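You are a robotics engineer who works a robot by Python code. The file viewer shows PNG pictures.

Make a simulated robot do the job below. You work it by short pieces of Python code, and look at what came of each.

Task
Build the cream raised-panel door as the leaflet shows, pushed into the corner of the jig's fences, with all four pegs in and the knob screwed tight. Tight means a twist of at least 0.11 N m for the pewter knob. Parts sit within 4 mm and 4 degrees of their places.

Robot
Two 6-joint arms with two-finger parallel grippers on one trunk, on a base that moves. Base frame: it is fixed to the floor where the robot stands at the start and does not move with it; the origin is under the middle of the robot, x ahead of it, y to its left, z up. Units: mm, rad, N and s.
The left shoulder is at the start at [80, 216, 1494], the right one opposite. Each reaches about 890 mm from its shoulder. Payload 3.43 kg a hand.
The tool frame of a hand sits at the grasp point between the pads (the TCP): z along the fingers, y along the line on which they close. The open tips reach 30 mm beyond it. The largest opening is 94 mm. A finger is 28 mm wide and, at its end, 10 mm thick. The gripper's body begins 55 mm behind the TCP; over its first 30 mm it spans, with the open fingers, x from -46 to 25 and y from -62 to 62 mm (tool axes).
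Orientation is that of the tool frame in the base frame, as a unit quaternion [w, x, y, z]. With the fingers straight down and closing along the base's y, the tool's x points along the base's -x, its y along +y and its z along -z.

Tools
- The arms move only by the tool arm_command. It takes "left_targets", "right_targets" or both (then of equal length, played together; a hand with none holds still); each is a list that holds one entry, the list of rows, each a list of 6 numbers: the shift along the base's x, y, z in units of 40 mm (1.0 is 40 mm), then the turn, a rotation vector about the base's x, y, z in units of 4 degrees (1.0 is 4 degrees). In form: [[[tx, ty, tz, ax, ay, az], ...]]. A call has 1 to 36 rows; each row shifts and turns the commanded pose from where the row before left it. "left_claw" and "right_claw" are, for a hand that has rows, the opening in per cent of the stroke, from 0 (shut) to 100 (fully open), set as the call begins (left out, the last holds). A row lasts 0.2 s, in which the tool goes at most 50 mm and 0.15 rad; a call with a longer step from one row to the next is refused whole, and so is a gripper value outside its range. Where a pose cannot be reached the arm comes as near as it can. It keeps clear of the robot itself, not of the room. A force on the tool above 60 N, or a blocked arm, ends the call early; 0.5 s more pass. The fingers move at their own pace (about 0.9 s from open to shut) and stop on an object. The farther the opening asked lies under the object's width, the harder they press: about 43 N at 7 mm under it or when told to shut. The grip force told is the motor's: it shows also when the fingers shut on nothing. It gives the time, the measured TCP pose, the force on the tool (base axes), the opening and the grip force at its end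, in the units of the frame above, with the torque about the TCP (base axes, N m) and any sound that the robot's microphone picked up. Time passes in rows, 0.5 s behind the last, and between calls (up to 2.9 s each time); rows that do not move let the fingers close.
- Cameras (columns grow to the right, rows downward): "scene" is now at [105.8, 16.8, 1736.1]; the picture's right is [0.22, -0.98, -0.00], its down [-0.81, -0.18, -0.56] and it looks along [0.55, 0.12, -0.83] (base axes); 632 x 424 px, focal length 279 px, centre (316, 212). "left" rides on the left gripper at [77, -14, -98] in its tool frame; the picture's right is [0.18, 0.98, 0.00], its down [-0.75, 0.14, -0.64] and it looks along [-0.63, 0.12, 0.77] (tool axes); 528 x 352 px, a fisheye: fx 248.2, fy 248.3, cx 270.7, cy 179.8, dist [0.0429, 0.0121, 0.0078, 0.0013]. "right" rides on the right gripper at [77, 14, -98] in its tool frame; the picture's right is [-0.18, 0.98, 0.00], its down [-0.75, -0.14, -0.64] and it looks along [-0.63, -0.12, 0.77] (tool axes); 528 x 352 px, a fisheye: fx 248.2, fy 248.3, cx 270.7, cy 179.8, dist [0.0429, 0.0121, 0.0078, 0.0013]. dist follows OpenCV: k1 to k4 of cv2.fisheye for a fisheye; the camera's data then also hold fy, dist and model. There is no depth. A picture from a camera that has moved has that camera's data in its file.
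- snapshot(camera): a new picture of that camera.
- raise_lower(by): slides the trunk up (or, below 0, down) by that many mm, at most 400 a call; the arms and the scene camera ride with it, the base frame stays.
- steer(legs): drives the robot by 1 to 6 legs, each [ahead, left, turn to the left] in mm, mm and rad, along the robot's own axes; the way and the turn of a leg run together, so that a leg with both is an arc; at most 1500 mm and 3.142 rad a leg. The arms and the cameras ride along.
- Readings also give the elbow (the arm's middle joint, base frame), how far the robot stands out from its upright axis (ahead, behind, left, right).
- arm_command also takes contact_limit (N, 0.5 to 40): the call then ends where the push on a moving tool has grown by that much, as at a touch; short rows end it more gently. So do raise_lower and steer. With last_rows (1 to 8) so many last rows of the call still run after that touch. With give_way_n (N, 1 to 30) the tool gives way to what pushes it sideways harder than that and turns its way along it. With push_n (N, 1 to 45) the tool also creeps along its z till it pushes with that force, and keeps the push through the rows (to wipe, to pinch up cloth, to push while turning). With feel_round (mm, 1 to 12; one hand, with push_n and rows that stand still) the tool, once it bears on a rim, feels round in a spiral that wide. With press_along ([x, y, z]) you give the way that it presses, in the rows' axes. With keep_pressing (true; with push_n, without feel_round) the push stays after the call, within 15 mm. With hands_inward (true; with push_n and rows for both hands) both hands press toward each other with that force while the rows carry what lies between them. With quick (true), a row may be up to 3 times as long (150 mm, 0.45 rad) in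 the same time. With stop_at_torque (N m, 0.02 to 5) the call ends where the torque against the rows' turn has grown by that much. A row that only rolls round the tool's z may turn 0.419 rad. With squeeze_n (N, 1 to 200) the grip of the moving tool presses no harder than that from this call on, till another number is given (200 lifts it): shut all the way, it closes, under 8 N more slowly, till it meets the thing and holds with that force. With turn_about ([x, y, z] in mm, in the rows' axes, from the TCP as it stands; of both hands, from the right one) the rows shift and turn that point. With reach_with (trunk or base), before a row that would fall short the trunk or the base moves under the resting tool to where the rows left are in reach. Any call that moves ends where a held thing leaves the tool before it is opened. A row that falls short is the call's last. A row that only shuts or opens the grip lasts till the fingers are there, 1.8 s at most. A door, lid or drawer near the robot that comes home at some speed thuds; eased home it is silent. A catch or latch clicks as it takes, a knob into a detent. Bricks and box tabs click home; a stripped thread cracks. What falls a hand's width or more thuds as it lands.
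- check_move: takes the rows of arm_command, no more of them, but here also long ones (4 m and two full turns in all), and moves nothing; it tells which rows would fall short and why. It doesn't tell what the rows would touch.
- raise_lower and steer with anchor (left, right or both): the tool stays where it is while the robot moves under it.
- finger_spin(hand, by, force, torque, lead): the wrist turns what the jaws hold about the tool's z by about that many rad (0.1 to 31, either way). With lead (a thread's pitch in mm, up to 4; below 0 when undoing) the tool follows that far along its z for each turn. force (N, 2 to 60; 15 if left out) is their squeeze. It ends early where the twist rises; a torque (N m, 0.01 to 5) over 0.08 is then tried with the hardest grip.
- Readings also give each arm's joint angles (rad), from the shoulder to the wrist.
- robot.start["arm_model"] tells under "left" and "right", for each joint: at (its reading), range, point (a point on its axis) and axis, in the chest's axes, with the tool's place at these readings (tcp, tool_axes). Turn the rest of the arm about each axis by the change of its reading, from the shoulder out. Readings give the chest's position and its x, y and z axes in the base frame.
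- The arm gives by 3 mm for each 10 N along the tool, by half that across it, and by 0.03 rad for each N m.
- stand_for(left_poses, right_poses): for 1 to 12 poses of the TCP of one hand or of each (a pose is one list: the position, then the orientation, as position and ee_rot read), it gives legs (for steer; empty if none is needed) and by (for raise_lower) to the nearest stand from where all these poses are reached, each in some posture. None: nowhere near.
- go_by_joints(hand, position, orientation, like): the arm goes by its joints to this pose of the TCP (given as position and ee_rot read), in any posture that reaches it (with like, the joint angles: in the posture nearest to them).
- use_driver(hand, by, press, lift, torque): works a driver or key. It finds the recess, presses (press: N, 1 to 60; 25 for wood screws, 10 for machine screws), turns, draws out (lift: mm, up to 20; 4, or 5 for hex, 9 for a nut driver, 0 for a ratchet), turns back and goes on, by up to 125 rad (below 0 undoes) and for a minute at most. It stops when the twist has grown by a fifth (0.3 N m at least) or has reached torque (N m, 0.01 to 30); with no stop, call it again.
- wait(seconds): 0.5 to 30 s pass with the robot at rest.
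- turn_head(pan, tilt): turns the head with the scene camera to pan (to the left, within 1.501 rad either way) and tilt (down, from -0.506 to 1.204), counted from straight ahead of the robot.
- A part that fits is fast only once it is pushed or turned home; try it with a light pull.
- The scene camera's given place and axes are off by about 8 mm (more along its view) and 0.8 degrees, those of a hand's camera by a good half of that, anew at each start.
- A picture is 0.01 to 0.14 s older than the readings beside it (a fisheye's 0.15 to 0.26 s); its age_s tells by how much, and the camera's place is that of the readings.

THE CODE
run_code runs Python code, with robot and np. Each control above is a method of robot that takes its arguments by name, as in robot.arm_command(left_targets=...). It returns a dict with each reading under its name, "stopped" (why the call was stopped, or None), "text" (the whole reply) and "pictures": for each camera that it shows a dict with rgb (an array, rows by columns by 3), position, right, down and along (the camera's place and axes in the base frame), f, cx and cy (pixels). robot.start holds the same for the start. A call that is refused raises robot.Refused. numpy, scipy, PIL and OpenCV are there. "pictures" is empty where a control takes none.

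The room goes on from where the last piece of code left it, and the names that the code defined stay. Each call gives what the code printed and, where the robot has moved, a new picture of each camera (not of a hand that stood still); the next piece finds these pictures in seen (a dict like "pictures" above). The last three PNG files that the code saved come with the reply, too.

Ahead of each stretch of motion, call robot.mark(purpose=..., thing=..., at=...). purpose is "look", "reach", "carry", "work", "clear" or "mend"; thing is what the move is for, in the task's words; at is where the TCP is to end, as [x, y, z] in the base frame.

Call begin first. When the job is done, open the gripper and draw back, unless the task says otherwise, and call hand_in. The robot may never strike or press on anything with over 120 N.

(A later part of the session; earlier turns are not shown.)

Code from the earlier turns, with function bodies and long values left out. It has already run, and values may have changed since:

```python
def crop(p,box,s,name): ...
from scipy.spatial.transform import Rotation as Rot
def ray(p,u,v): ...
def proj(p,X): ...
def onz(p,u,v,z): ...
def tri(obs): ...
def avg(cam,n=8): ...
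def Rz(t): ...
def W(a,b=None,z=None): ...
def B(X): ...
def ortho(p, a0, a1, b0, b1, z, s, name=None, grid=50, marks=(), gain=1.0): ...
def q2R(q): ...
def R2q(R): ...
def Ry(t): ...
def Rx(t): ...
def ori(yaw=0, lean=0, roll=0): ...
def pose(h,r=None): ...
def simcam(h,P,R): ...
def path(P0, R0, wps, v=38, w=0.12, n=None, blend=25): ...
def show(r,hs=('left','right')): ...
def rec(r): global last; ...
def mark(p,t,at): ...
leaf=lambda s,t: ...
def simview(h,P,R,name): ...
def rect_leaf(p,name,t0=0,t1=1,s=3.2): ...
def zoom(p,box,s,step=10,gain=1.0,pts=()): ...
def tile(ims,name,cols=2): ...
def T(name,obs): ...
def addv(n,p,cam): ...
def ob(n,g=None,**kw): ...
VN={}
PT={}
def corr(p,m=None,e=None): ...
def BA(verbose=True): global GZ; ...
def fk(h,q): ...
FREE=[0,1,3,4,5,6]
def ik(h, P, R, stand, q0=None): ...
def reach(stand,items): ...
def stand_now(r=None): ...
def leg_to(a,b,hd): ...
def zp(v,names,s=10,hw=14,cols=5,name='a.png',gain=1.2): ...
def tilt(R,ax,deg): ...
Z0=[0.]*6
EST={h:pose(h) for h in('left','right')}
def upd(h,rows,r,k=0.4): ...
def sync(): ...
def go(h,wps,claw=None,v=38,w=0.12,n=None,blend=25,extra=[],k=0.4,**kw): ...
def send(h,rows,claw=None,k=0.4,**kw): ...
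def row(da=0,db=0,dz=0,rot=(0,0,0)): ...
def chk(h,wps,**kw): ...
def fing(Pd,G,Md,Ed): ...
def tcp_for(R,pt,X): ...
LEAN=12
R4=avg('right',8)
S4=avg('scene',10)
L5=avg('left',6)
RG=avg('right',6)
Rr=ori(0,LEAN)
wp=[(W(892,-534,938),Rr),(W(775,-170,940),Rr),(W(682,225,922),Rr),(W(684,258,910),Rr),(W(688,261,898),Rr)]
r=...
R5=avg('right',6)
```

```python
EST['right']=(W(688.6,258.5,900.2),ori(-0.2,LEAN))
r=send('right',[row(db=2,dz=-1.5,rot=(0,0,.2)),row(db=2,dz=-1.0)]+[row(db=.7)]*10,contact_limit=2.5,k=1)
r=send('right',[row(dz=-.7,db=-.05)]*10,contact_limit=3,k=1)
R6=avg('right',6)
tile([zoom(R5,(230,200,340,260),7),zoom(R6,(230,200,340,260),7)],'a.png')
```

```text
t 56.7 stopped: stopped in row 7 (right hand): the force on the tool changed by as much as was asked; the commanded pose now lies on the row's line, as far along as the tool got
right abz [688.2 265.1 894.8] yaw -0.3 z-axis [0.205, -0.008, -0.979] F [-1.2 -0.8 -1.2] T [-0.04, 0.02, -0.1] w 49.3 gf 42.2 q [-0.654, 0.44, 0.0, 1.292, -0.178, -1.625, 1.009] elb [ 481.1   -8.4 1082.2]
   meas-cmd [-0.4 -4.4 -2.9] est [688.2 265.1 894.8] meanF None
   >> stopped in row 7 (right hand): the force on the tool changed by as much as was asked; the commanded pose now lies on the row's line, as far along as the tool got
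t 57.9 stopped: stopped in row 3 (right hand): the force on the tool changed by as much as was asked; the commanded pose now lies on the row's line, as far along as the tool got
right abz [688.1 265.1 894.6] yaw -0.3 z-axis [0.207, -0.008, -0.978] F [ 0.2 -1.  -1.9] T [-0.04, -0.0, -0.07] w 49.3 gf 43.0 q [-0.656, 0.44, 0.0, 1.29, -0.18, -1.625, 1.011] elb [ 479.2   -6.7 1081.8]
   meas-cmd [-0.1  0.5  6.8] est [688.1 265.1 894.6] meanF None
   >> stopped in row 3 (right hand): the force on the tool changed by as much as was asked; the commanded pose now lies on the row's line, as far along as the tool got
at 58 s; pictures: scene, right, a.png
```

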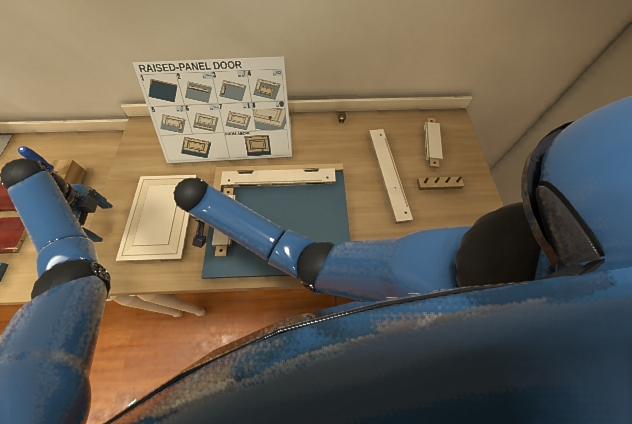

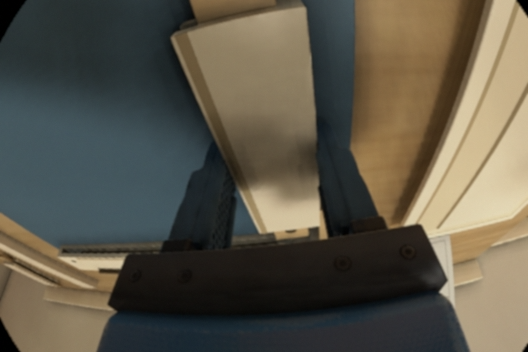

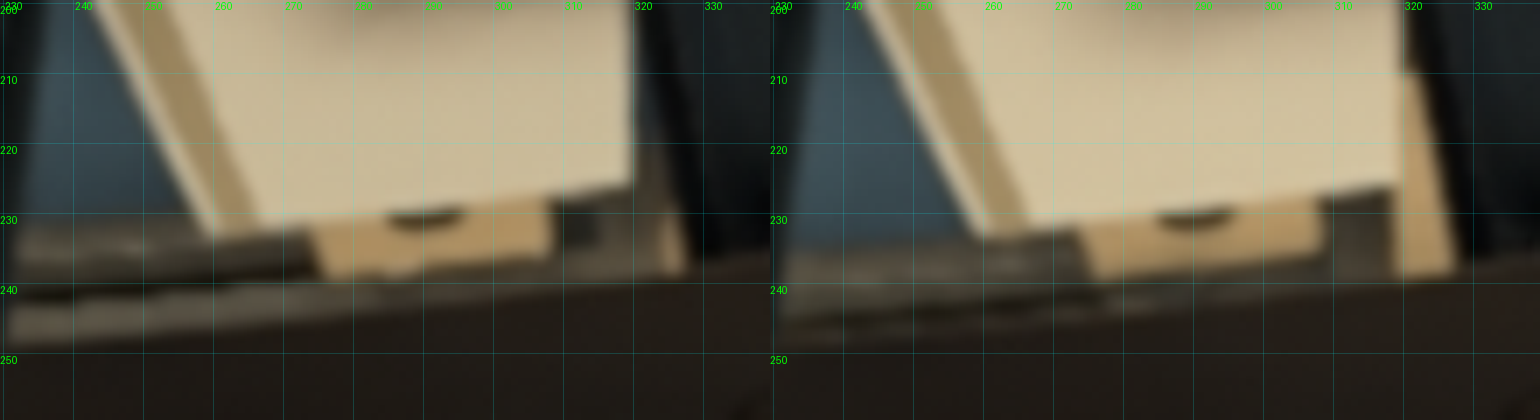

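```python
mark('work','left rail',W(726,265,895))
EST['right']=(W(688.2,265.1,894.7),ori(-0.3,LEAN))
r=send('right',[row(da=2,dz=-.3,db=-.2,rot=(0,0,.2))]+[row(da=2)]*16+[row(da=1)]*10,contact_limit=10,k=1)
```

```text
t 63.9 stopped: stopped in row 27 (right hand): the force on the tool changed by as much as was asked; the commanded pose now lies on the row's line, as far along as the tool got
right abz [727.5 264.5 896.7] yaw -0.2 z-axis [0.197, -0.009, -0.98] F [-2.4 -1.  -0.1] T [-0.03, 0.02, -0.02] w 49.3 gf 42.6 q [-0.59, 0.513, 0.0, 1.173, -0.168, -1.576, 0.949] elb [ 501.3    6.2 1098.7]
   meas-cmd [-4.7 -0.4  2.3] est [727.5 264.5 896.7] meanF None
   >> stopped in row 27 (right hand): the force on the tool changed by as much as was asked; the commanded pose now lies on the row's line, as far along as the tool got
at 64 s; pictures: scene, right
```

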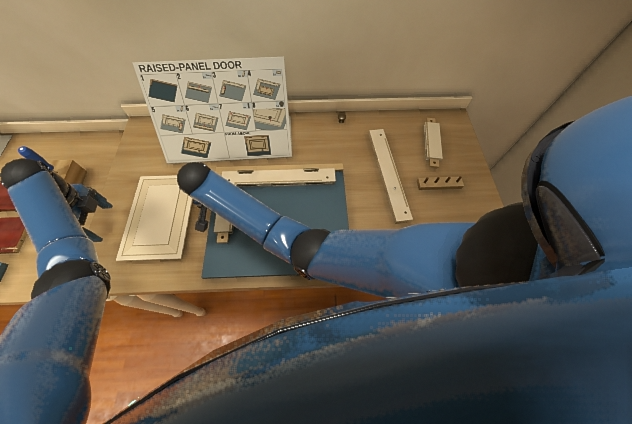

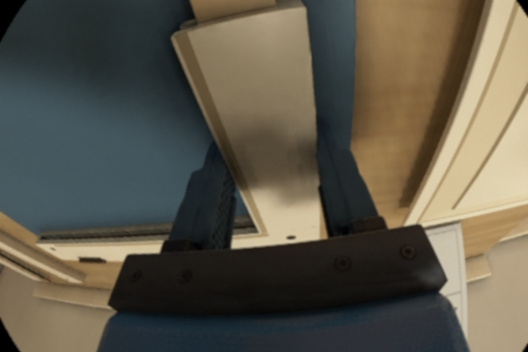

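```python
zoom(R4,(370,35,450,110),12,gain=1.8).save('a.png')
zoom(R6,(350,0,528,260),4,20,gain=1.5).save('b.png')
PC=np.mean([PT[n] for n in('pFL','pFR','pNL','pNR')],0);print(PC,[PT[n] for n in('pFL','pFR','pNL','pNR')])
HOOK=4
def hands(c,ang,dz=0,gap=0,off=18):
    # c: panel middle (a,b); ang: panel turn in deg; returns TCP poses
    out={}
    for h,s in(('left',1),('right',-1)):
        R=ori(-90*s+ang,HOOK);loc=Rz(np.radians(ang))@np.array([off*s,s*(88+gap),0])
        X=np.array([c[0],c[1],868.3+dz])+loc
        out[h]=(tcp_for(R,(-14,0,30),X),R)
    return out
def segd(p,q,r,s):
    t=np.linspace(0,1,25)[:,None];A=p+t*(q-p);Bq=r+t*(s-r);return np.linalg.norm(A[:,None]-Bq[None],axis=2).min()
def two(stand,seq):
    print('stand',stand)
    for c,ang,dz in seq:
        H=hands(c,ang,dz);S={h:ik(h,*H[h],stand) for h in H}
        seg={h:[(S[h][2][1],S[h][2][3]),(S[h][2][3],S[h][2][5]),(S[h][2][5],B(H[h][0]))] for h in H}
        d=min(segd(*a,*b) for a in seg['left'] for b in seg['right'])
        print(c,ang,dz,'clear %.0f'%d,[(h,round(S[h][1],1),np.round(S[h][0][FREE],2).tolist()) for h in H])
seq=[(PC[:2].round(),0,0),(PC[:2].round(),0,35),((700,350),30,40),((685,220),62,40),((678,95),90,35),((678,95),90,-3),((678,110),90,-3)]
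st=stand_now();print(st)
two((st[0],st[1],st[2],1394),seq);two((st[0],st[1],st[2],1365),seq)
```

```text
[714.5 460.9 877. ] [array([852.9, 549.3, 877.1]), array([853.5, 373. , 877. ]), array([576.1, 548.6, 877. ]), array([575.6, 372.8, 877. ])]
(np.float64(232.91090243039542), np.float64(2.934540689582953), np.float64(21.044739815155136), 1393.4)
stand (np.float64(232.91090243039542), np.float64(2.934540689582953), np.float64(21.044739815155136), 1394)
[715. 461.] 0 0 clear 181 [('left', 0.0, [0.24, 0.89, 0.5, 0.06, -1.43, -2.18]), ('right', 0.0, [-0.66, 0.81, 0.66, 0.04, -1.41, -0.55])]
[715. 461.] 0 35 clear 176 [('left', 0.0, [0.24, 0.84, 0.72, 0.06, -1.59, -2.17]), ('right', 0.0, [-0.66, 0.78, 0.82, 0.04, -1.55, -0.55])]
(700, 350) 30 40 clear 211 [('left', 0.0, [0.12, 0.39, 1.51, 0.07, -1.9, -1.52]), ('right', 0.0, [-0.48, 0.57, 1.23, 0.07, -1.77, -1.23])]
(685, 220) 62 40 clear 211 [('left', 0.0, [-0.21, 0.07, 1.96, 0.05, -1.97, -0.63]), ('right', 0.0, [-0.31, 0.46, 1.4, 0.07, -1.89, -1.96])]
(678, 95) 90 35 clear 151 [('left', 0.0, [-0.72, 0.03, 1.98, -0.03, -1.95, 0.34]), ('right', 0.0, [-0.17, 0.37, 1.52, 0.04, -1.96, -2.59])]
(678, 95) 90 -3 clear 152 [('left', 0.0, [-0.72, 0.0, 1.89, -0.02, -1.83, 0.34]), ('right', 0.0, [-0.17, 0.36, 1.43, 0.04, -1.84, -2.59])]
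(678, 110) 90 -3 clear 157 [('left', 0.0, [-0.68, -0.01, 1.91, -0.02, -1.83, 0.3]), ('right', 0.0, [-0.2, 0.38, 1.39, 0.04, -1.83, -2.57])]
stand (np.float64(232.91090243039542), np.float64(2.934540689582953), np.float64(21.044739815155136), 1365)
[715. 461.] 0 0 clear 176 [('left', 0.0, [0.24, 0.84, 0.69, 0.06, -1.57, -2.18]), ('right', 0.0, [-0.66, 0.78, 0.8, 0.04, -1.52, -0.55])]
[715. 461.] 0 35 clear 175 [('left', 0.0, [0.24, 0.83, 0.83, 0.06, -1.7, -2.17]), ('right', 0.0, [-0.66, 0.78, 0.92, 0.04, -1.64, -0.54])]
(700, 350) 30 40 clear 211 [('left', 0.0, [0.12, 0.41, 1.58, 0.08, -1.98, -1.51]), ('right', 0.0, [-0.48, 0.58, 1.29, 0.07, -1.85, -1.22])]
(685, 220) 62 40 clear 211 [('left', 9.6, [-0.21, 0.08, 2.03, 0.05, -2.01, -0.63]), ('right', 0.0, [-0.31, 0.48, 1.47, 0.07, -1.97, -1.95])]
(678, 95) 90 35 clear 153 [('left', 6.3, [-0.72, 0.04, 2.05, -0.03, -2.01, 0.34]), ('right', 6.6, [-0.17, 0.38, 1.59, 0.04, -2.01, -2.58])]
(678, 95) 90 -3 clear 151 [('left', 0.0, [-0.72, 0.02, 1.96, -0.03, -1.92, 0.34]), ('right', 0.0, [-0.17, 0.37, 1.5, 0.04, -1.93, -2.59])]
(678, 110) 90 -3 clear 156 [('left', 0.0, [-0.68, 0.01, 1.98, -0.02, -1.92, 0.3]), ('right', 0.0, [-0.2, 0.39, 1.46, 0.04, -1.92, -2.56])]
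at 64 s; pictures: a.png, b.png
```

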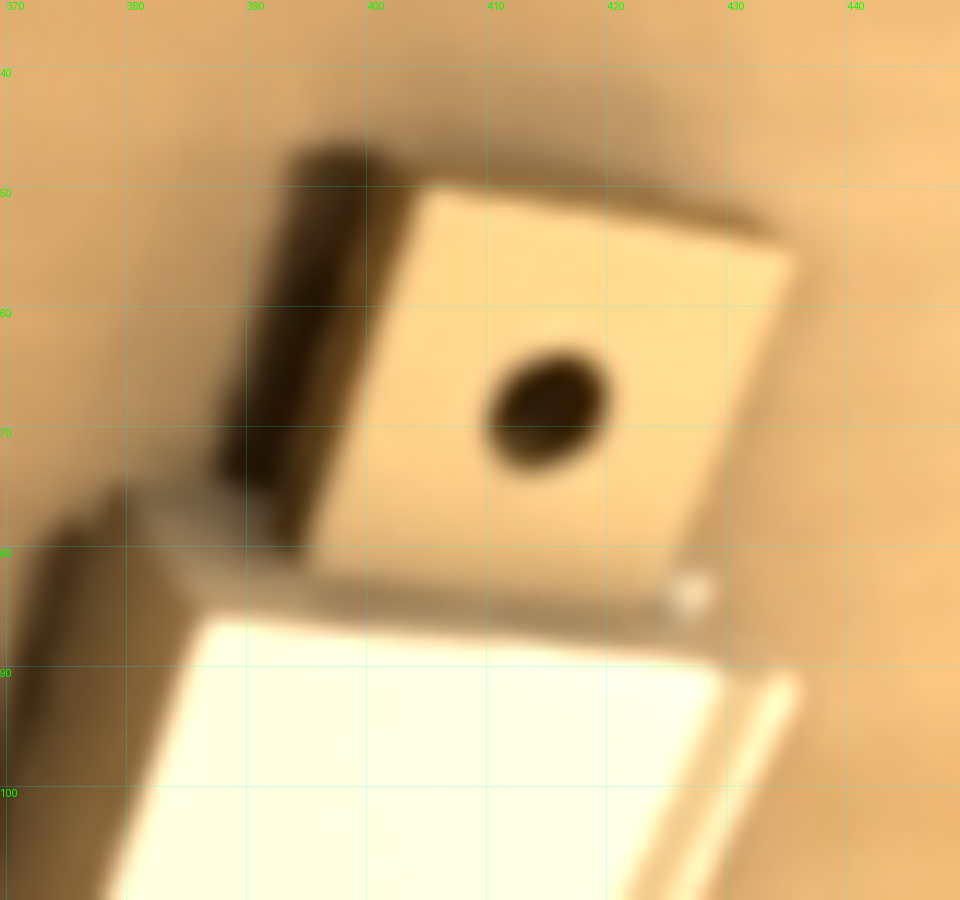

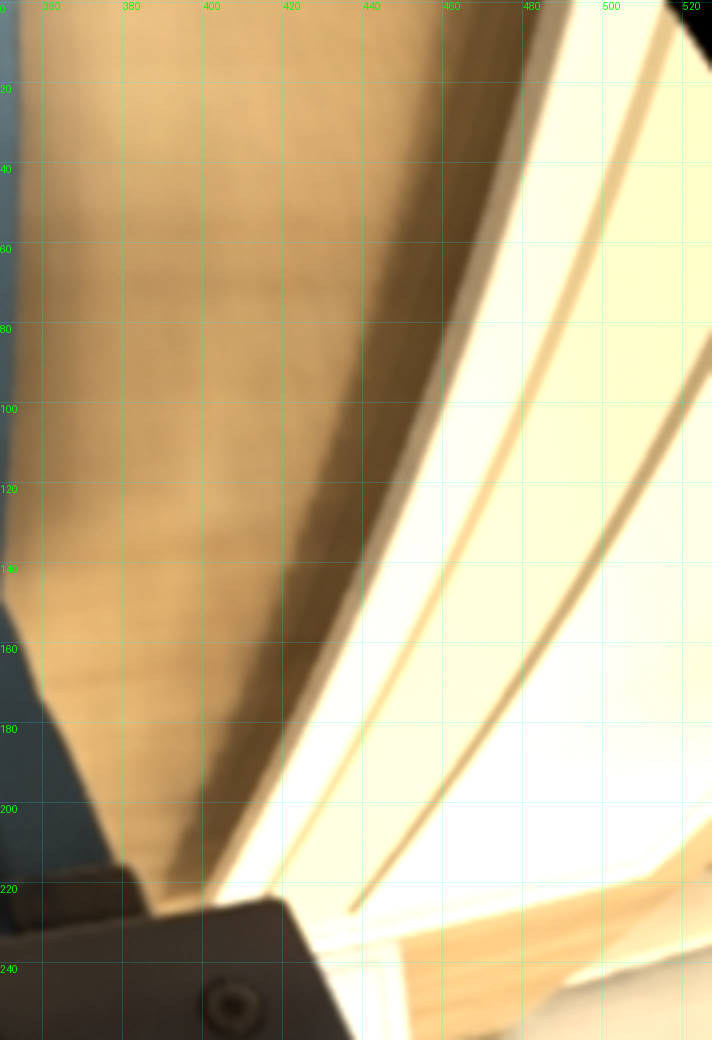

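```python
addv('R6',R6,'right');p=corr(R6)
def onb(p,u,v,b):
    o,d=ray(p,u,v);o=B(o);d=B(d);return o+d*(b-o[1])/d[1]
def ona(p,u,v,a):
    o,d=ray(p,u,v);o=B(o);d=B(d);return o+d*(a-o[0])/d[0]
for u0,u1,v in[(491.5,484.5,2),(475.5,469,60),(461.5,455.5,100),(443,437.5,145)]: print(onb(p,u0,v,373),onb(p,u1,v,373))
def go2(wl,wr,claws={},v=38,w=0.12,n=None,blend=25,extra=[],check=True,k=0.4,**kw):
    if n is None: n=max(len(path(*EST['left'],wl,v,w,None,blend)),len(path(*EST['right'],wr,v,w,None,blend)))
    rl=path(*EST['left'],wl,v,w,n,blend)+extra;rr=path(*EST['right'],wr,v,w,n,blend)+extra
    if check:
        c=robot.check_move(left_targets=[rl],right_targets=[rr]);print(n,c['text'])
        if 'every row' not in c['text']:return None
    return send2(rl,rr,claws,k,**kw)
def send2(rl,rr,claws={},k=0.4,**kw):
    r=rec(robot.arm_command(left_targets=[rl],right_targets=[rr],**{h+'_claw':c for h,c in claws.items()},**kw))
    for h,rows in(('left',rl),('right',rr)):
        e=upd(h,rows,r,k);show(r,(h,));print('   meas-cmd',e,'est',B(EST[h][0]),'meanF',B(r[h+'_mean force']) if h+'_mean force' in r else None)
    known=('t:','left_','right_','trunk','robot x','stands','chest','head','left joints','right joints')
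    for l in r['text'].split('\n'):
        if not l.startswith(known):print('   >>',l)
    return r
mark('clear','left rail',W(727,264,925))
r=send('right',[Z0,Z0],claw=75)
H=hands(PC[:2],0,dz=24,gap=10);print({h:B(H[h][0]) for h in H})
p=B(EST['right'][0])
mark('reach','panel',hands(PC[:2],0)['right'][0])
r=go2([H['left']],[(W(p[0]-3,p[1],932),EST['right'][1]),(W(700,330,935),ori(70,6)),H['right']],claws={'right':100},blend=14,w=0.13,extra=[Z0])
```

```text
[611.9 373.  876.5] [613.2 373.  872.2]
[639.9 373.  877.2] [642.3 373.  872.8]
[663.9 373.  877.2] [667.2 373.  872.6]
[698.7 373.  876.9] [703.5 373.  872.1]
t 64.8 stopped: None
right abz [729.7 265.1 895.8] yaw -0.0 z-axis [0.21, -0.002, -0.978] F [ 0.  -0.3 -0.7] T [-0.01, -0.01, 0.0] w 70.6 gf 0.0 q [-0.59, 0.511, 0.0, 1.176, -0.171, -1.567, 0.946] elb [ 505.1    2.7 1098.1]
   meas-cmd [ 2.2  0.7 -0.9] est [728.3 264.7 896.3] meanF [-1.6 -0.4 -0.1]
{'left': array([732.5, 575. , 921.3]), 'right': array([696.5, 346.9, 921.3])}
16 every row is in reach
t 69.0 stopped: None
left abz [732.1 574.7 920. ] yaw -89.7 z-axis [-0.006, -0.069, -0.998] F [ 0.2 -0.6  0.2] T [-0.0, -0.02, 0.01] w 94.1 gf 0.0 q [0.243, 0.89, 0.0, 0.579, 0.054, -1.51, -2.182] elb [ 475.   409.1 1194.4]
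   meas-cmd [-0.4 -0.3 -1.3] est [732.4 574.9 920.8] meanF None
t 69.0 stopped: None
right abz [698.  347.1 921.6] yaw 90.2 z-axis [-0.007, 0.072, -0.997] F [0.2 0.1 0.6] T [0.01, -0.0, 0.0] w 94.0 gf 0.1 q [-0.637, 0.749, 0.0, 0.848, 0.042, -1.539, -0.569] elb [ 529.9   63.1 1155.6]
   meas-cmd [1.5 0.3 0.3] est [697.1 347.  921.4] meanF None
at 69 s; pictures: scene, right, left
```

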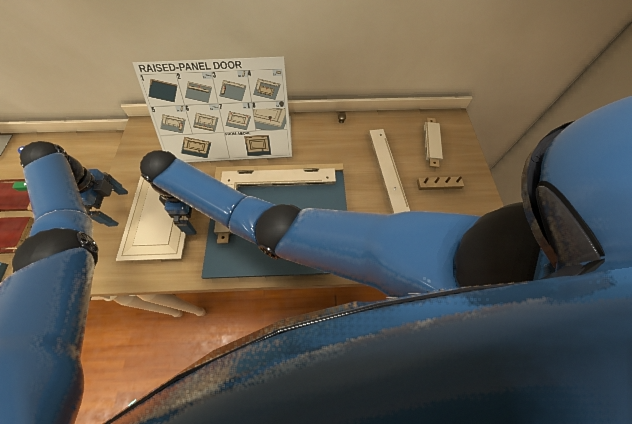

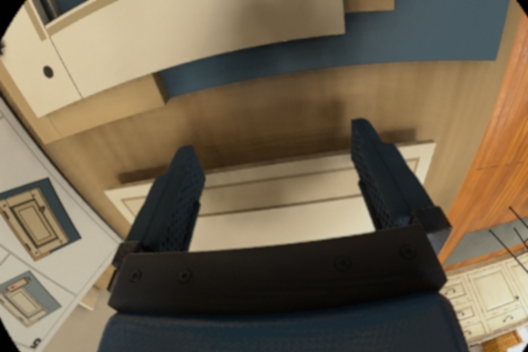

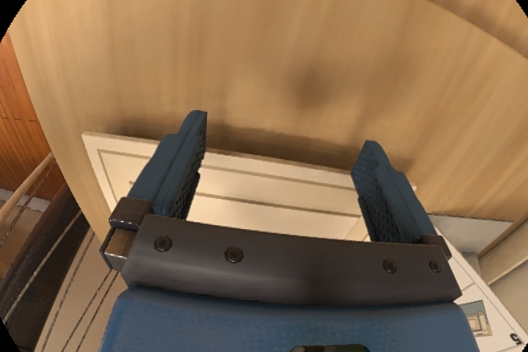

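```python
R7=avg('right',6);addv('R7',R7,'right');L6=avg('left',6);addv('L6',L6,'left')
PT['holeFL']=np.array([825,265.4,882]);PT['railNo']=np.array([650,290.4,882])
zp('R7',['pFR','pNR','fenLo','holeFL','jigNL','railNo'],12,10,6,'a.png')
zp('L6',['pFL','pNL'],12,10,6,'b.png')
ortho(corr(R7),600,900,230,330,882,5,'c.png',grid=10)
```

```text
at 69 s; pictures: a.png, b.png, c.png
```

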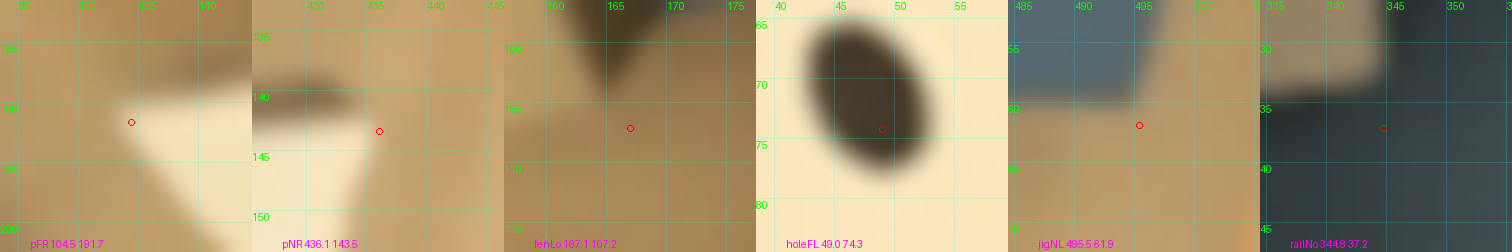

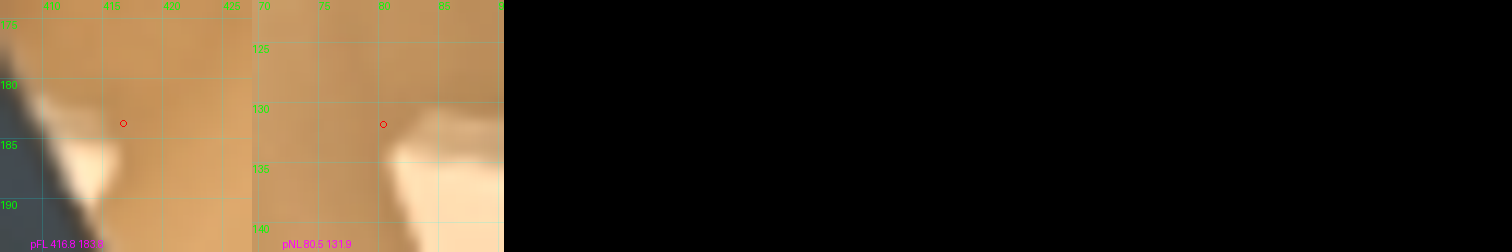

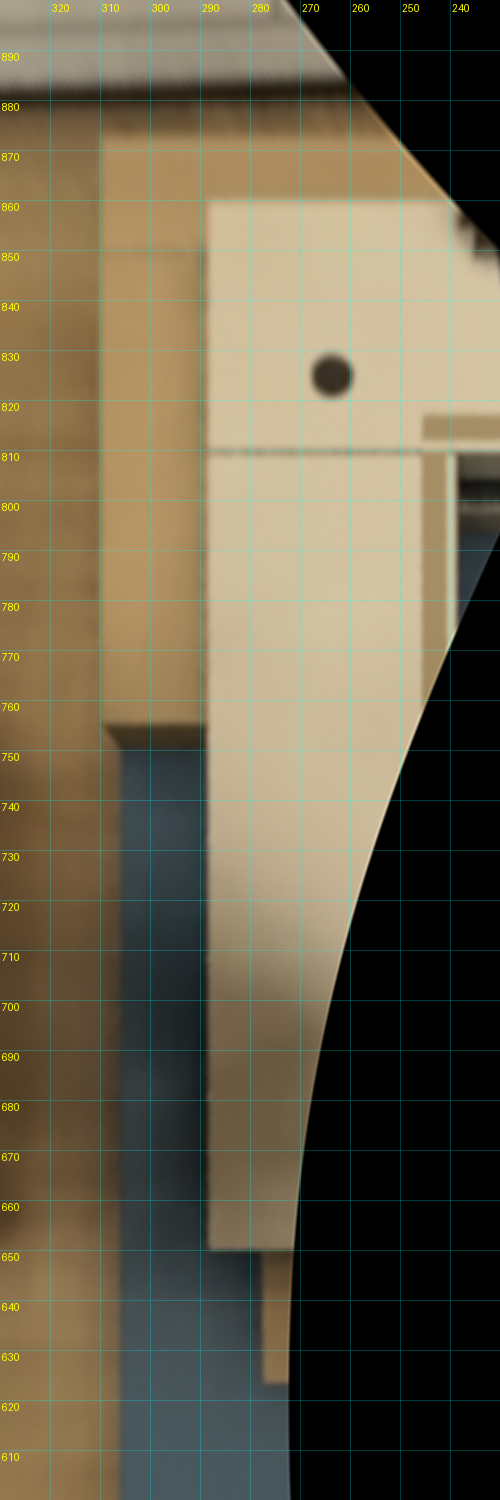

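```python
ob('pFR',R7=(103,190.4));ob('pNR',R7=(435.8,142.5));ob('fenLo',R7=(165,104.8));ob('jigNL',R7=(495.3,60.6));ob('pFL',L6=(416.7,186));ob('pNL',L6=(80.5,134.3));ob('holeFL','door',R7=(47.8,71.6),S4=(228.5,179.8))
BA(['pF','pN','hole','fen']);print(VN['R7'],VN['L6'])
PC=np.mean([PT[n] for n in('pFL','pFR','pNL','pNR')],0);print(PC)
H=hands(PC[:2],0,dz=1.2,gap=3)
r=go2([H['left']],[H['right']],v=12,extra=[Z0])
def mid(r=None):
    # panel middle in base axes from the two finger faces
    X=[pose(h,r)[0]+pose(h,r)[1]@[-14,0,25] for h in('left','right')];return (X[0]+X[1])/2,B(X[0]),B(X[1])
print(mid())
```

```text
scene [-2.9 -2.3  6.9] [-0.26, 0.71, 0.27] sd [2.3 2.2 1.5] [0.14, 0.13, 0.08]
left [-7.9 -0.3 -0.6] [-0.11, -0.44, -0.18] sd [0.4 0.8 0.9] [0.13, 0.09, 0.08]
right [-1.1 -3.2 -1.8] [0.01, 0.22, -0.41] sd [0.4 0.8 0.9] [0.14, 0.1, 0.08]
{'blk': (866.5, 1.4), 'door': (880.7, 2.8), 'fence': (873.0, 1.1), 'field': (885.2, 1.9), 'jig': (861.9, 0.7), 'pegtop': (889.4, 1.2), 'stile': (869.9, 1.1), 'table': (850.1, 1.6), 'tenon': (862.4, 1.3), 'tongue': (877.3, 1.0)}
fenRn [860.4 -99.1 873. ] [0.9 0.9 1.1] 5
fenRf [884.4 -99.8 873.1] [1.  0.9 1.1] 4
fenRb [ 860.6 -100.2  861.9] [1.2 1.8 0.8] 1
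fenC [860.  289.8 873.1] [0.8 0.7 1.1] 4
fenLi [759.6 289.8 873.1] [0.7 0.6 1.1] 5
fenLo [759.6 314.3 873. ] [0.7 0.6 1.1] 6
pFL [853.  548.3 877.3] [0.8 0.8 1. ] 7
pFR [853.4 372.2 877.3] [0.8 0.7 1. ] 5
pNR [576.2 372.3 877.3] [0.7 0.6 1. ] 6
pNL [576.5 547.6 877.3] [0.8 0.8 1. ] 5
fenCb [860.1 287.7 861.9] [0.9 0.8 0.8] 1
holeFL [825.9 264.8 880.7] [2.7 0.7 2.8] 2
big: [('L3', 'fenLo', [1.2, 0.3])]
[-0.4  0.5  0.1  0.  -0.   0. ] [-0.2  0.5 -0.6  0.   0.  -0. ]
[714.8 460.1 877.3]
4 every row is in reach
t 70.2 stopped: None
left abz [730.7 568.7 898.8] yaw -90.3 z-axis [0.004, -0.069, -0.998] F [-0.1  0.   0.1] T [-0.0, -0.01, 0.0] w 94.1 gf 0.2 q [0.236, 0.901, 0.0, 0.487, 0.059, -1.422, -2.189] elb [ 479.6  407.4 1197.2]
   meas-cmd [-2.1  1.5  0.3] est [731.9 567.7 898.6] meanF None
t 70.2 stopped: None
right abz [697.1 352.3 897.3] yaw 90.2 z-axis [-0.007, 0.072, -0.997] F [ 0.5 -0.3  0.2] T [0.03, 0.01, 0.03] w 94.0 gf 0.1 q [-0.644, 0.787, 0.0, 0.702, 0.042, -1.433, -0.567] elb [ 530.9   74.1 1164.1]
   meas-cmd [ 0.4 -0.7 -1.2] est [696.9 352.7 898. ] meanF None
(array([603.5, 597.8, 874.1]), array([730.7, 553. , 874.8]), array([696.9, 368.1, 873.4]))
at 70 s; pictures: scene, right, left
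```

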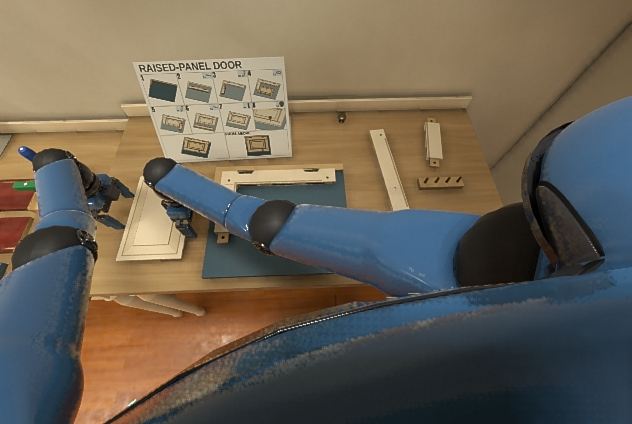

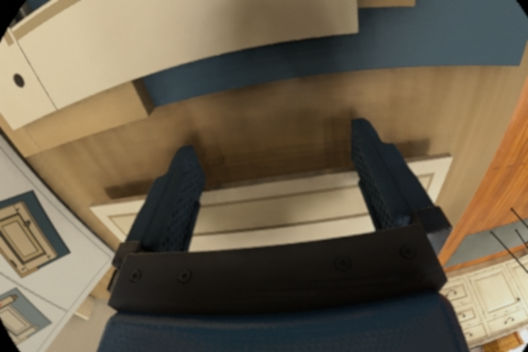

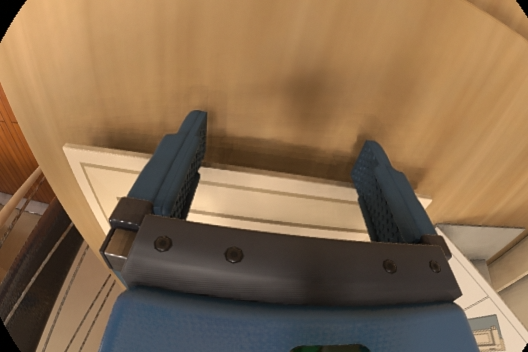

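```python
def about(): return [float(x) for x in (mid()[0]-pose('right')[0])]
mark('carry','panel',hands((678,110),90,-2)['right'][0])
r=send2([Z0]*4,[Z0]*4,k=1,push_n=20,hands_inward=True,turn_about=about())
print(mid())
La=avg('left',4);Ra=avg('right',4)
```

```text
t 71.4 stopped: None
left abz [730.7 562.6 901. ] yaw -89.9 z-axis [0.009, -0.046, -0.999] F [ 3.  18.4 -2.2] T [0.51, -0.2, -0.03] w 94.0 gf 0.1 q [0.223, 0.84, 0.0, 0.613, 0.044, -1.47, -2.166] elb [ 470.8  402.  1180.9]
   meas-cmd [-1.2 -5.1  2.4] est [730.7 562.6 901. ] meanF [ 2.5 13.7 -0.4]
t 71.4 stopped: None
right abz [698.1 356.9 895.5] yaw 90.1 z-axis [-0.009, 0.046, -0.999] F [ -3.1 -20.7   4.7] T [-0.39, 0.15, 0.06] w 94.0 gf 0.1 q [-0.649, 0.855, 0.0, 0.569, 0.033, -1.391, -0.562] elb [ 538.    85.8 1187. ]
   meas-cmd [ 1.2  4.2 -2.5] est [698.1 356.9 895.5] meanF [ -2.8 -15.2   3.6]
(array([604.2, 597.2, 873.9]), array([731. , 547.5, 876.7]), array([697.8, 372.1, 871.2]))
at 71 s; pictures: scene, right, left
```

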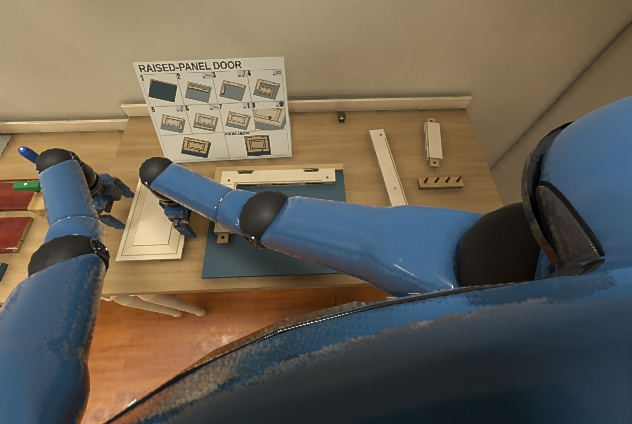

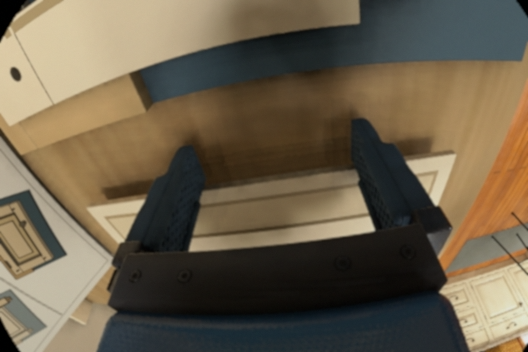

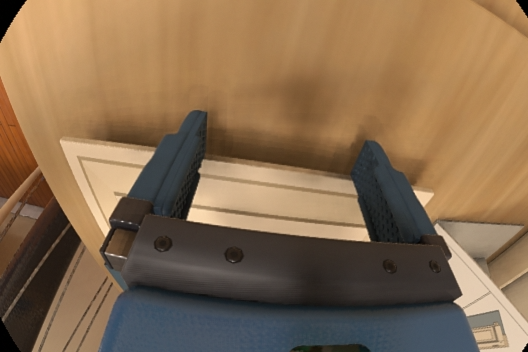

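```python
rows=[row(dz=d) for d in(2,4,5,4,2)]+[Z0,Z0]
r=send2(rows,rows,k=1,push_n=22,hands_inward=True,turn_about=about())
print(mid(),r['chest position'],r['chest axes'])
Lb=avg('left',4);Rb=avg('right',4)
tile([zoom(La,(180,135,380,205),4),zoom(Lb,(180,135,380,205),4),zoom(Ra,(180,145,380,215),4,gain=1.4),zoom(Rb,(180,145,380,215),4,gain=1.4)],'a.png')
```

```text
t 73.0 stopped: None
left abz [730.5 563.6 917.8] yaw -89.9 z-axis [0.007, -0.041, -0.999] F [ 3.3 21.7 -2.6] T [0.56, -0.09, -0.07] w 94.0 gf 0.1 q [0.222, 0.812, 0.0, 0.723, 0.038, -1.552, -2.159] elb [ 467.   394.8 1173.2]
   meas-cmd [-0.2  1.  -0.2] est [730.5 563.6 917.8] meanF [ 3.6 21.4 -1.4]
t 73.0 stopped: None
right abz [697.9 356.9 907.7] yaw 90.1 z-axis [-0.013, 0.036, -0.999] F [ -4.2 -21.9  -2.8] T [-0.45, 0.08, 0.06] w 94.0 gf 0.1 q [-0.649, 0.84, 0.0, 0.641, 0.031, -1.454, -0.559] elb [ 534.1   83.4 1182.9]
   meas-cmd [-0.2 -0.1 -4.8] est [697.9 356.9 907.7] meanF [ -3.3 -21.4  -2.1]
(array([603.9, 597.5, 888.3]), array([730.7, 548.6, 893.4]), array([697.5, 371.7, 883.2])) [224.4, 52.7, 1394.8] [[0.8389, 0.5443, -0.0008], [-0.5443, 0.8389, -0.0003], [0.0005, 0.0007, 1.0]]
at 73 s; pictures: scene, right, left, a.png
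```

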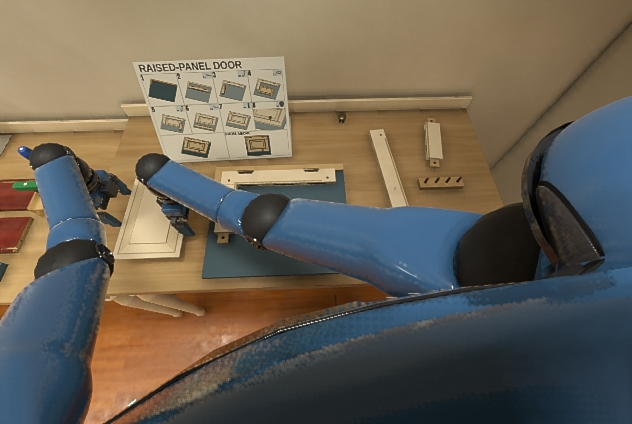

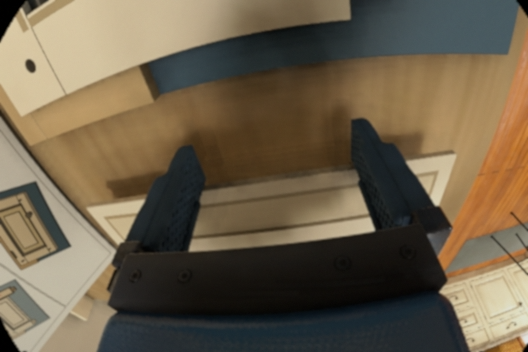

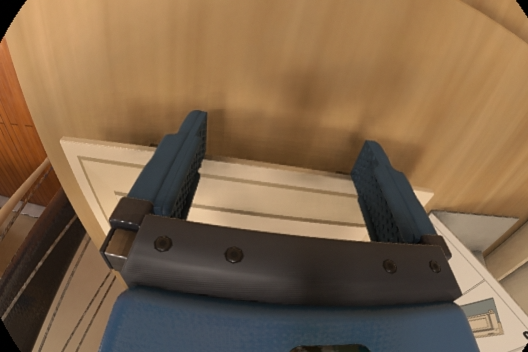

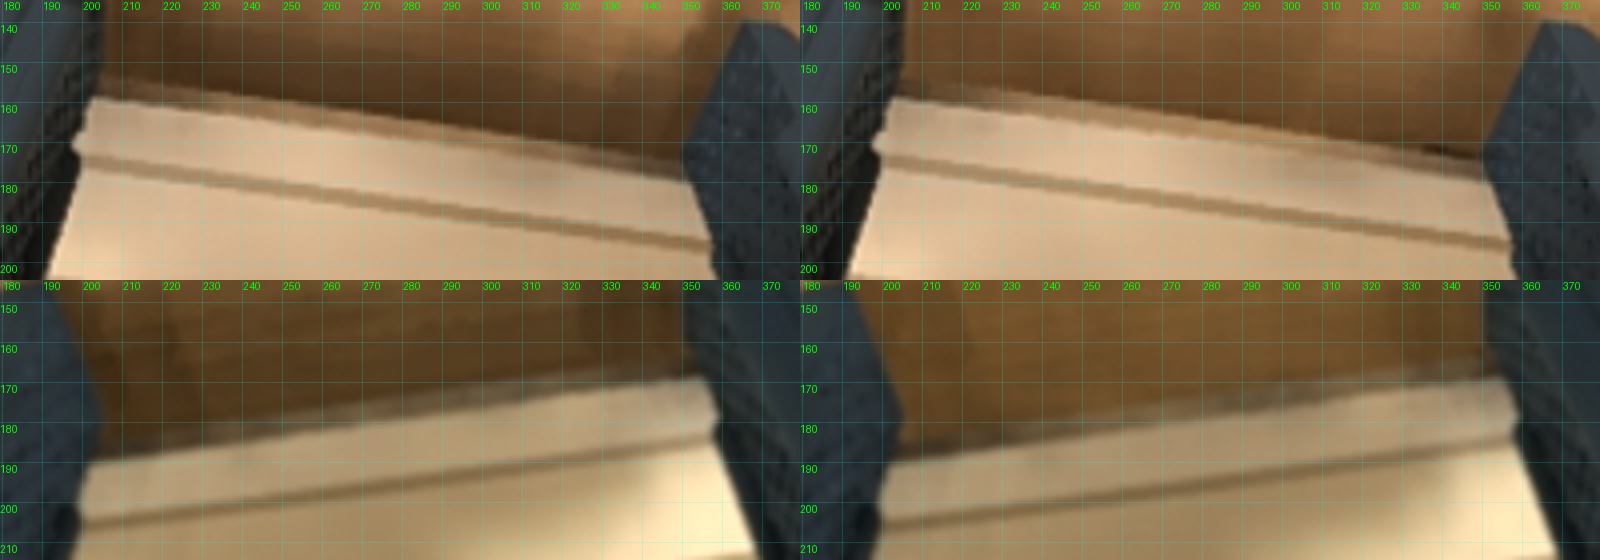

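```python
M0=mid()[0];m=B(M0);print(m)
I3=np.eye(3);Rt=lambda d:Rz(np.radians(d))
wp=[(W(m[0],m[1]-4,m[2]+26),I3),(W(700,350,m[2]+28),Rt(30)),(W(685,220,m[2]+28),Rt(62)),(W(678,90,m[2]+22),Rt(90))]
rows=path(M0,I3,wp,v=22,w=0.09,blend=12)+[Z0]
def perhand(rows,M0):
    out={}
    for h in('left','right'):
        P=pose(h)[0].copy();M=M0.copy();o=[]
        for x in rows:
            dR=Rot.from_rotvec(np.radians(4)*np.array(x[3:])).as_matrix();M2=M+40*np.array(x[:3]);P2=M2+dR@(P-M);o.append([float(v) for v in np.r_[(P2-P)/40,x[3:]]]);P,M=P2,M2
        out[h+'_targets']=[o]
    return out
c=robot.check_move(**perhand(rows,M0));print(len(rows),c['text'])
if 'every row' in c['text']:
    r=send2(rows,rows,k=1,push_n=22,hands_inward=True,turn_about=about())
    print(B(mid()[0]),mid()[1:],r['chest position'])
    Lc=avg('left',4);Rc=avg('right',4)
    tile([zoom(Lb,(180,135,380,205),4),zoom(Lc,(180,135,380,205),4),zoom(Rb,(180,145,380,215),4,gain=1.4),zoom(Rc,(180,145,380,215),4,gain=1.4)],'a.png')
```

```text
[714.1 460.2 888.3]
23 every row is in reach
t 77.7 stopped: stopped in row 21 (left hand): the arm was blocked (hand on the other arm); the commanded pose is now the measured one
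left abz [645.7 129.9 936.5] yaw -5.8 z-axis [0.064, 0.006, -0.998] F [ 0.2  1.4 -0.3] T [0.02, 0.01, 0.01] w 94.1 gf 0.0 q [-0.625, 0.216, 0.0, 1.766, -0.021, -1.922, 0.148] elb [ 336.2  207.1 1048.7]
   meas-cmd [-48.7 -63.6  -3.3] est [645.7 129.9 936.5] meanF None
t 77.7 stopped: stopped in row 21 (left hand): the arm was blocked (hand on the other arm); the commanded pose is now the measured one
right abz [735.2 124.7 936.7] yaw 172.9 z-axis [-0.072, 0.004, -0.997] F [ 0.3  0.1 -0.3] T [-0.04, -0.02, 0.0] w 94.0 gf 0.0 q [-0.302, 0.349, 0.0, 1.574, 0.054, -1.977, -2.328] elb [ 505.8  -69.3 1064.6]
   meas-cmd [ 73.4 138.    7. ] est [735.2 124.7 936.7] meanF None
   >> the left wrist leant on something, up to 78 N
   >> hardest press of base, trunk or arm so far: 74 N
   >> stops so far: 1
   >> stopped in row 21 (left hand): the arm was blocked (hand on the other arm); the commanded pose is now the measured one
[690.3 127.5 912.6] (array([661.1, 128.6, 912.4]), array([719.5, 126.5, 912.8])) [224.5, 52.4, 1393.8]
at 78 s; hardest press of base, trunk or arm so far: 74 N; pictures: scene, right, left, a.png
```

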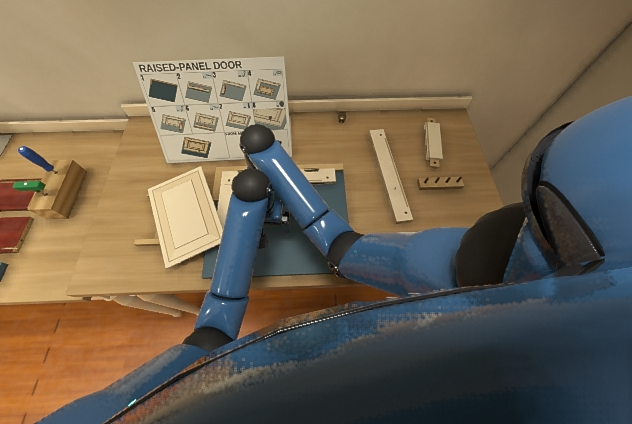

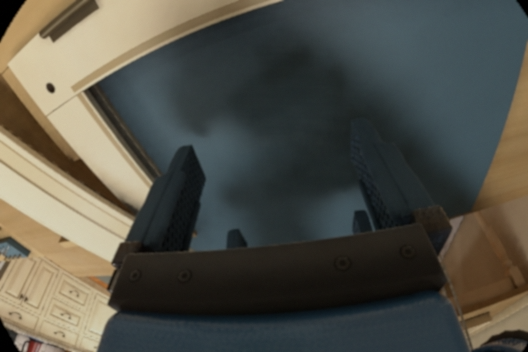

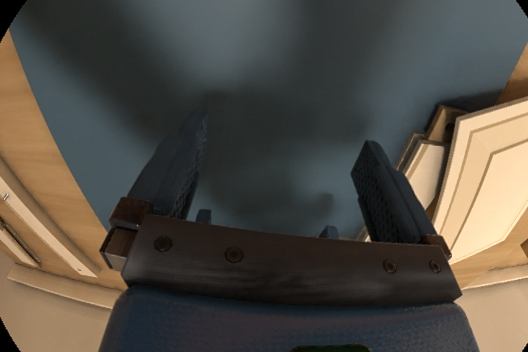

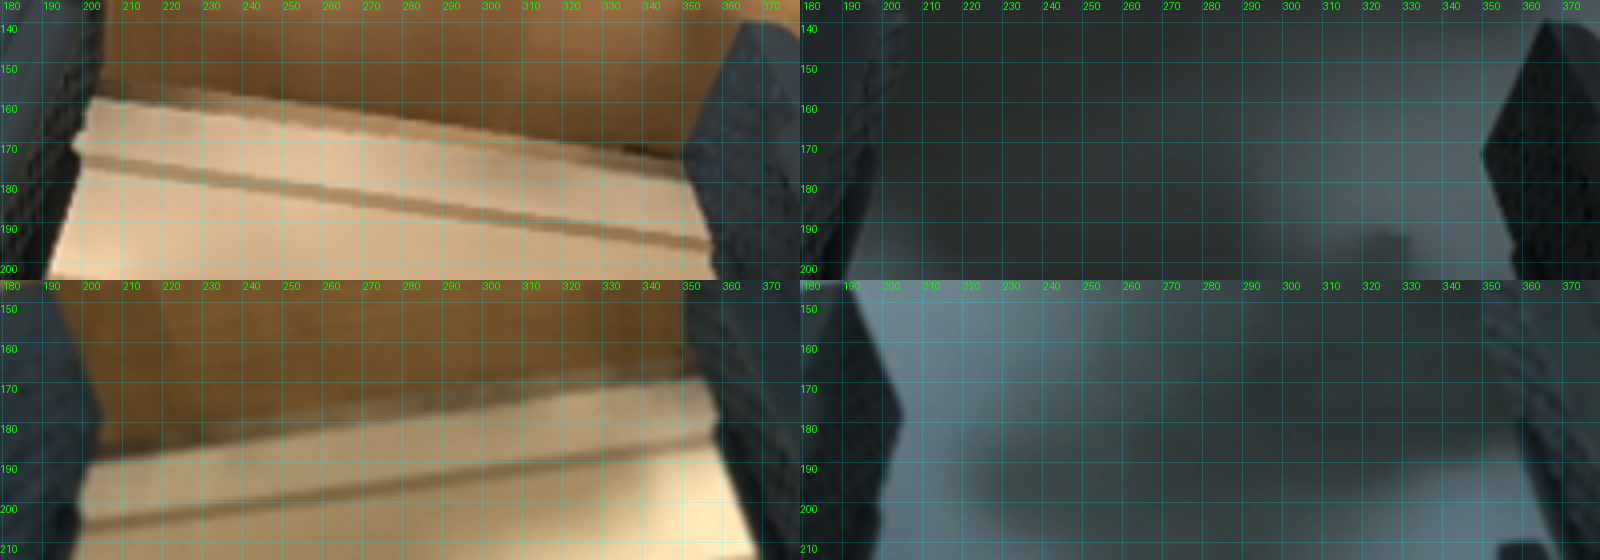

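```python
print(r['text'])
S5=avg('scene',10);addv('S5',S5,'scene');addv('Lc',Lc,'left');addv('Rc',Rc,'right')
zoom(S5,(120,150,250,290),9).save('a.png')
zoom(Lc,(380,80,528,300),6).save('b.png')
zoom(Rc,(0,0,180,300),4,20).save('c.png')
```

```text
t: 77.7
left_position: [605.0, 260.2, 936.5]
left_ee_rot: [0.031, -0.053, 0.998, 0.008]
left_force: [-0.1, 1.4, -0.3]
left_ft_torque: [0.02, 0.01, 0.01]
left_grip_width: 94.1
left_finger_force: 0.0
left_joint angles: [-0.625, 0.216, 0.0, 1.766, -0.021, -1.922, 0.148]
left_elbow: [286.3, 272.0, 1048.7]
right_position: [693.7, 273.6, 936.7]
right_ee_rot: [0.004, 0.998, 0.042, -0.036]
right_force: [0.3, 0.2, -0.3]
right_ft_torque: [-0.03, -0.03, 0.0]
right_grip_width: 94.0
right_finger_force: 0.0
right_joint angles: [-0.302, 0.349, 0.0, 1.574, 0.054, -1.977, -2.328]
right_elbow: [509.2, 36.5, 1064.6]
left joints allow a turn about the tool's z of: [2.793, -0.698]
right joints allow a turn about the tool's z of: [2.443, -0.524]
the left wrist leant on something, up to 78 N
trunk travel left (down, up): [-726.0, 114.0]
robot x, y, heading: [227.1, 50.9, 0.575]
stands out: [610.0, 390.0, 354.0, 362.0]
chest position: [224.5, 52.4, 1393.8]
chest axes: [[0.8388, 0.5444, -0.0005], [-0.5444, 0.8388, -0.0007], [0.0, 0.0008, 1.0]]
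head pan, tilt: [-0.398, 1.1]
hardest press of base, trunk or arm so far: 74 N
stops so far: 1
stopped in row 21 (left hand): the arm was blocked (hand on the other arm); the commanded pose is now the measured one
at 78 s; hardest press of base, trunk or arm so far: 74 N; pictures: a.png, b.png, c.png
```

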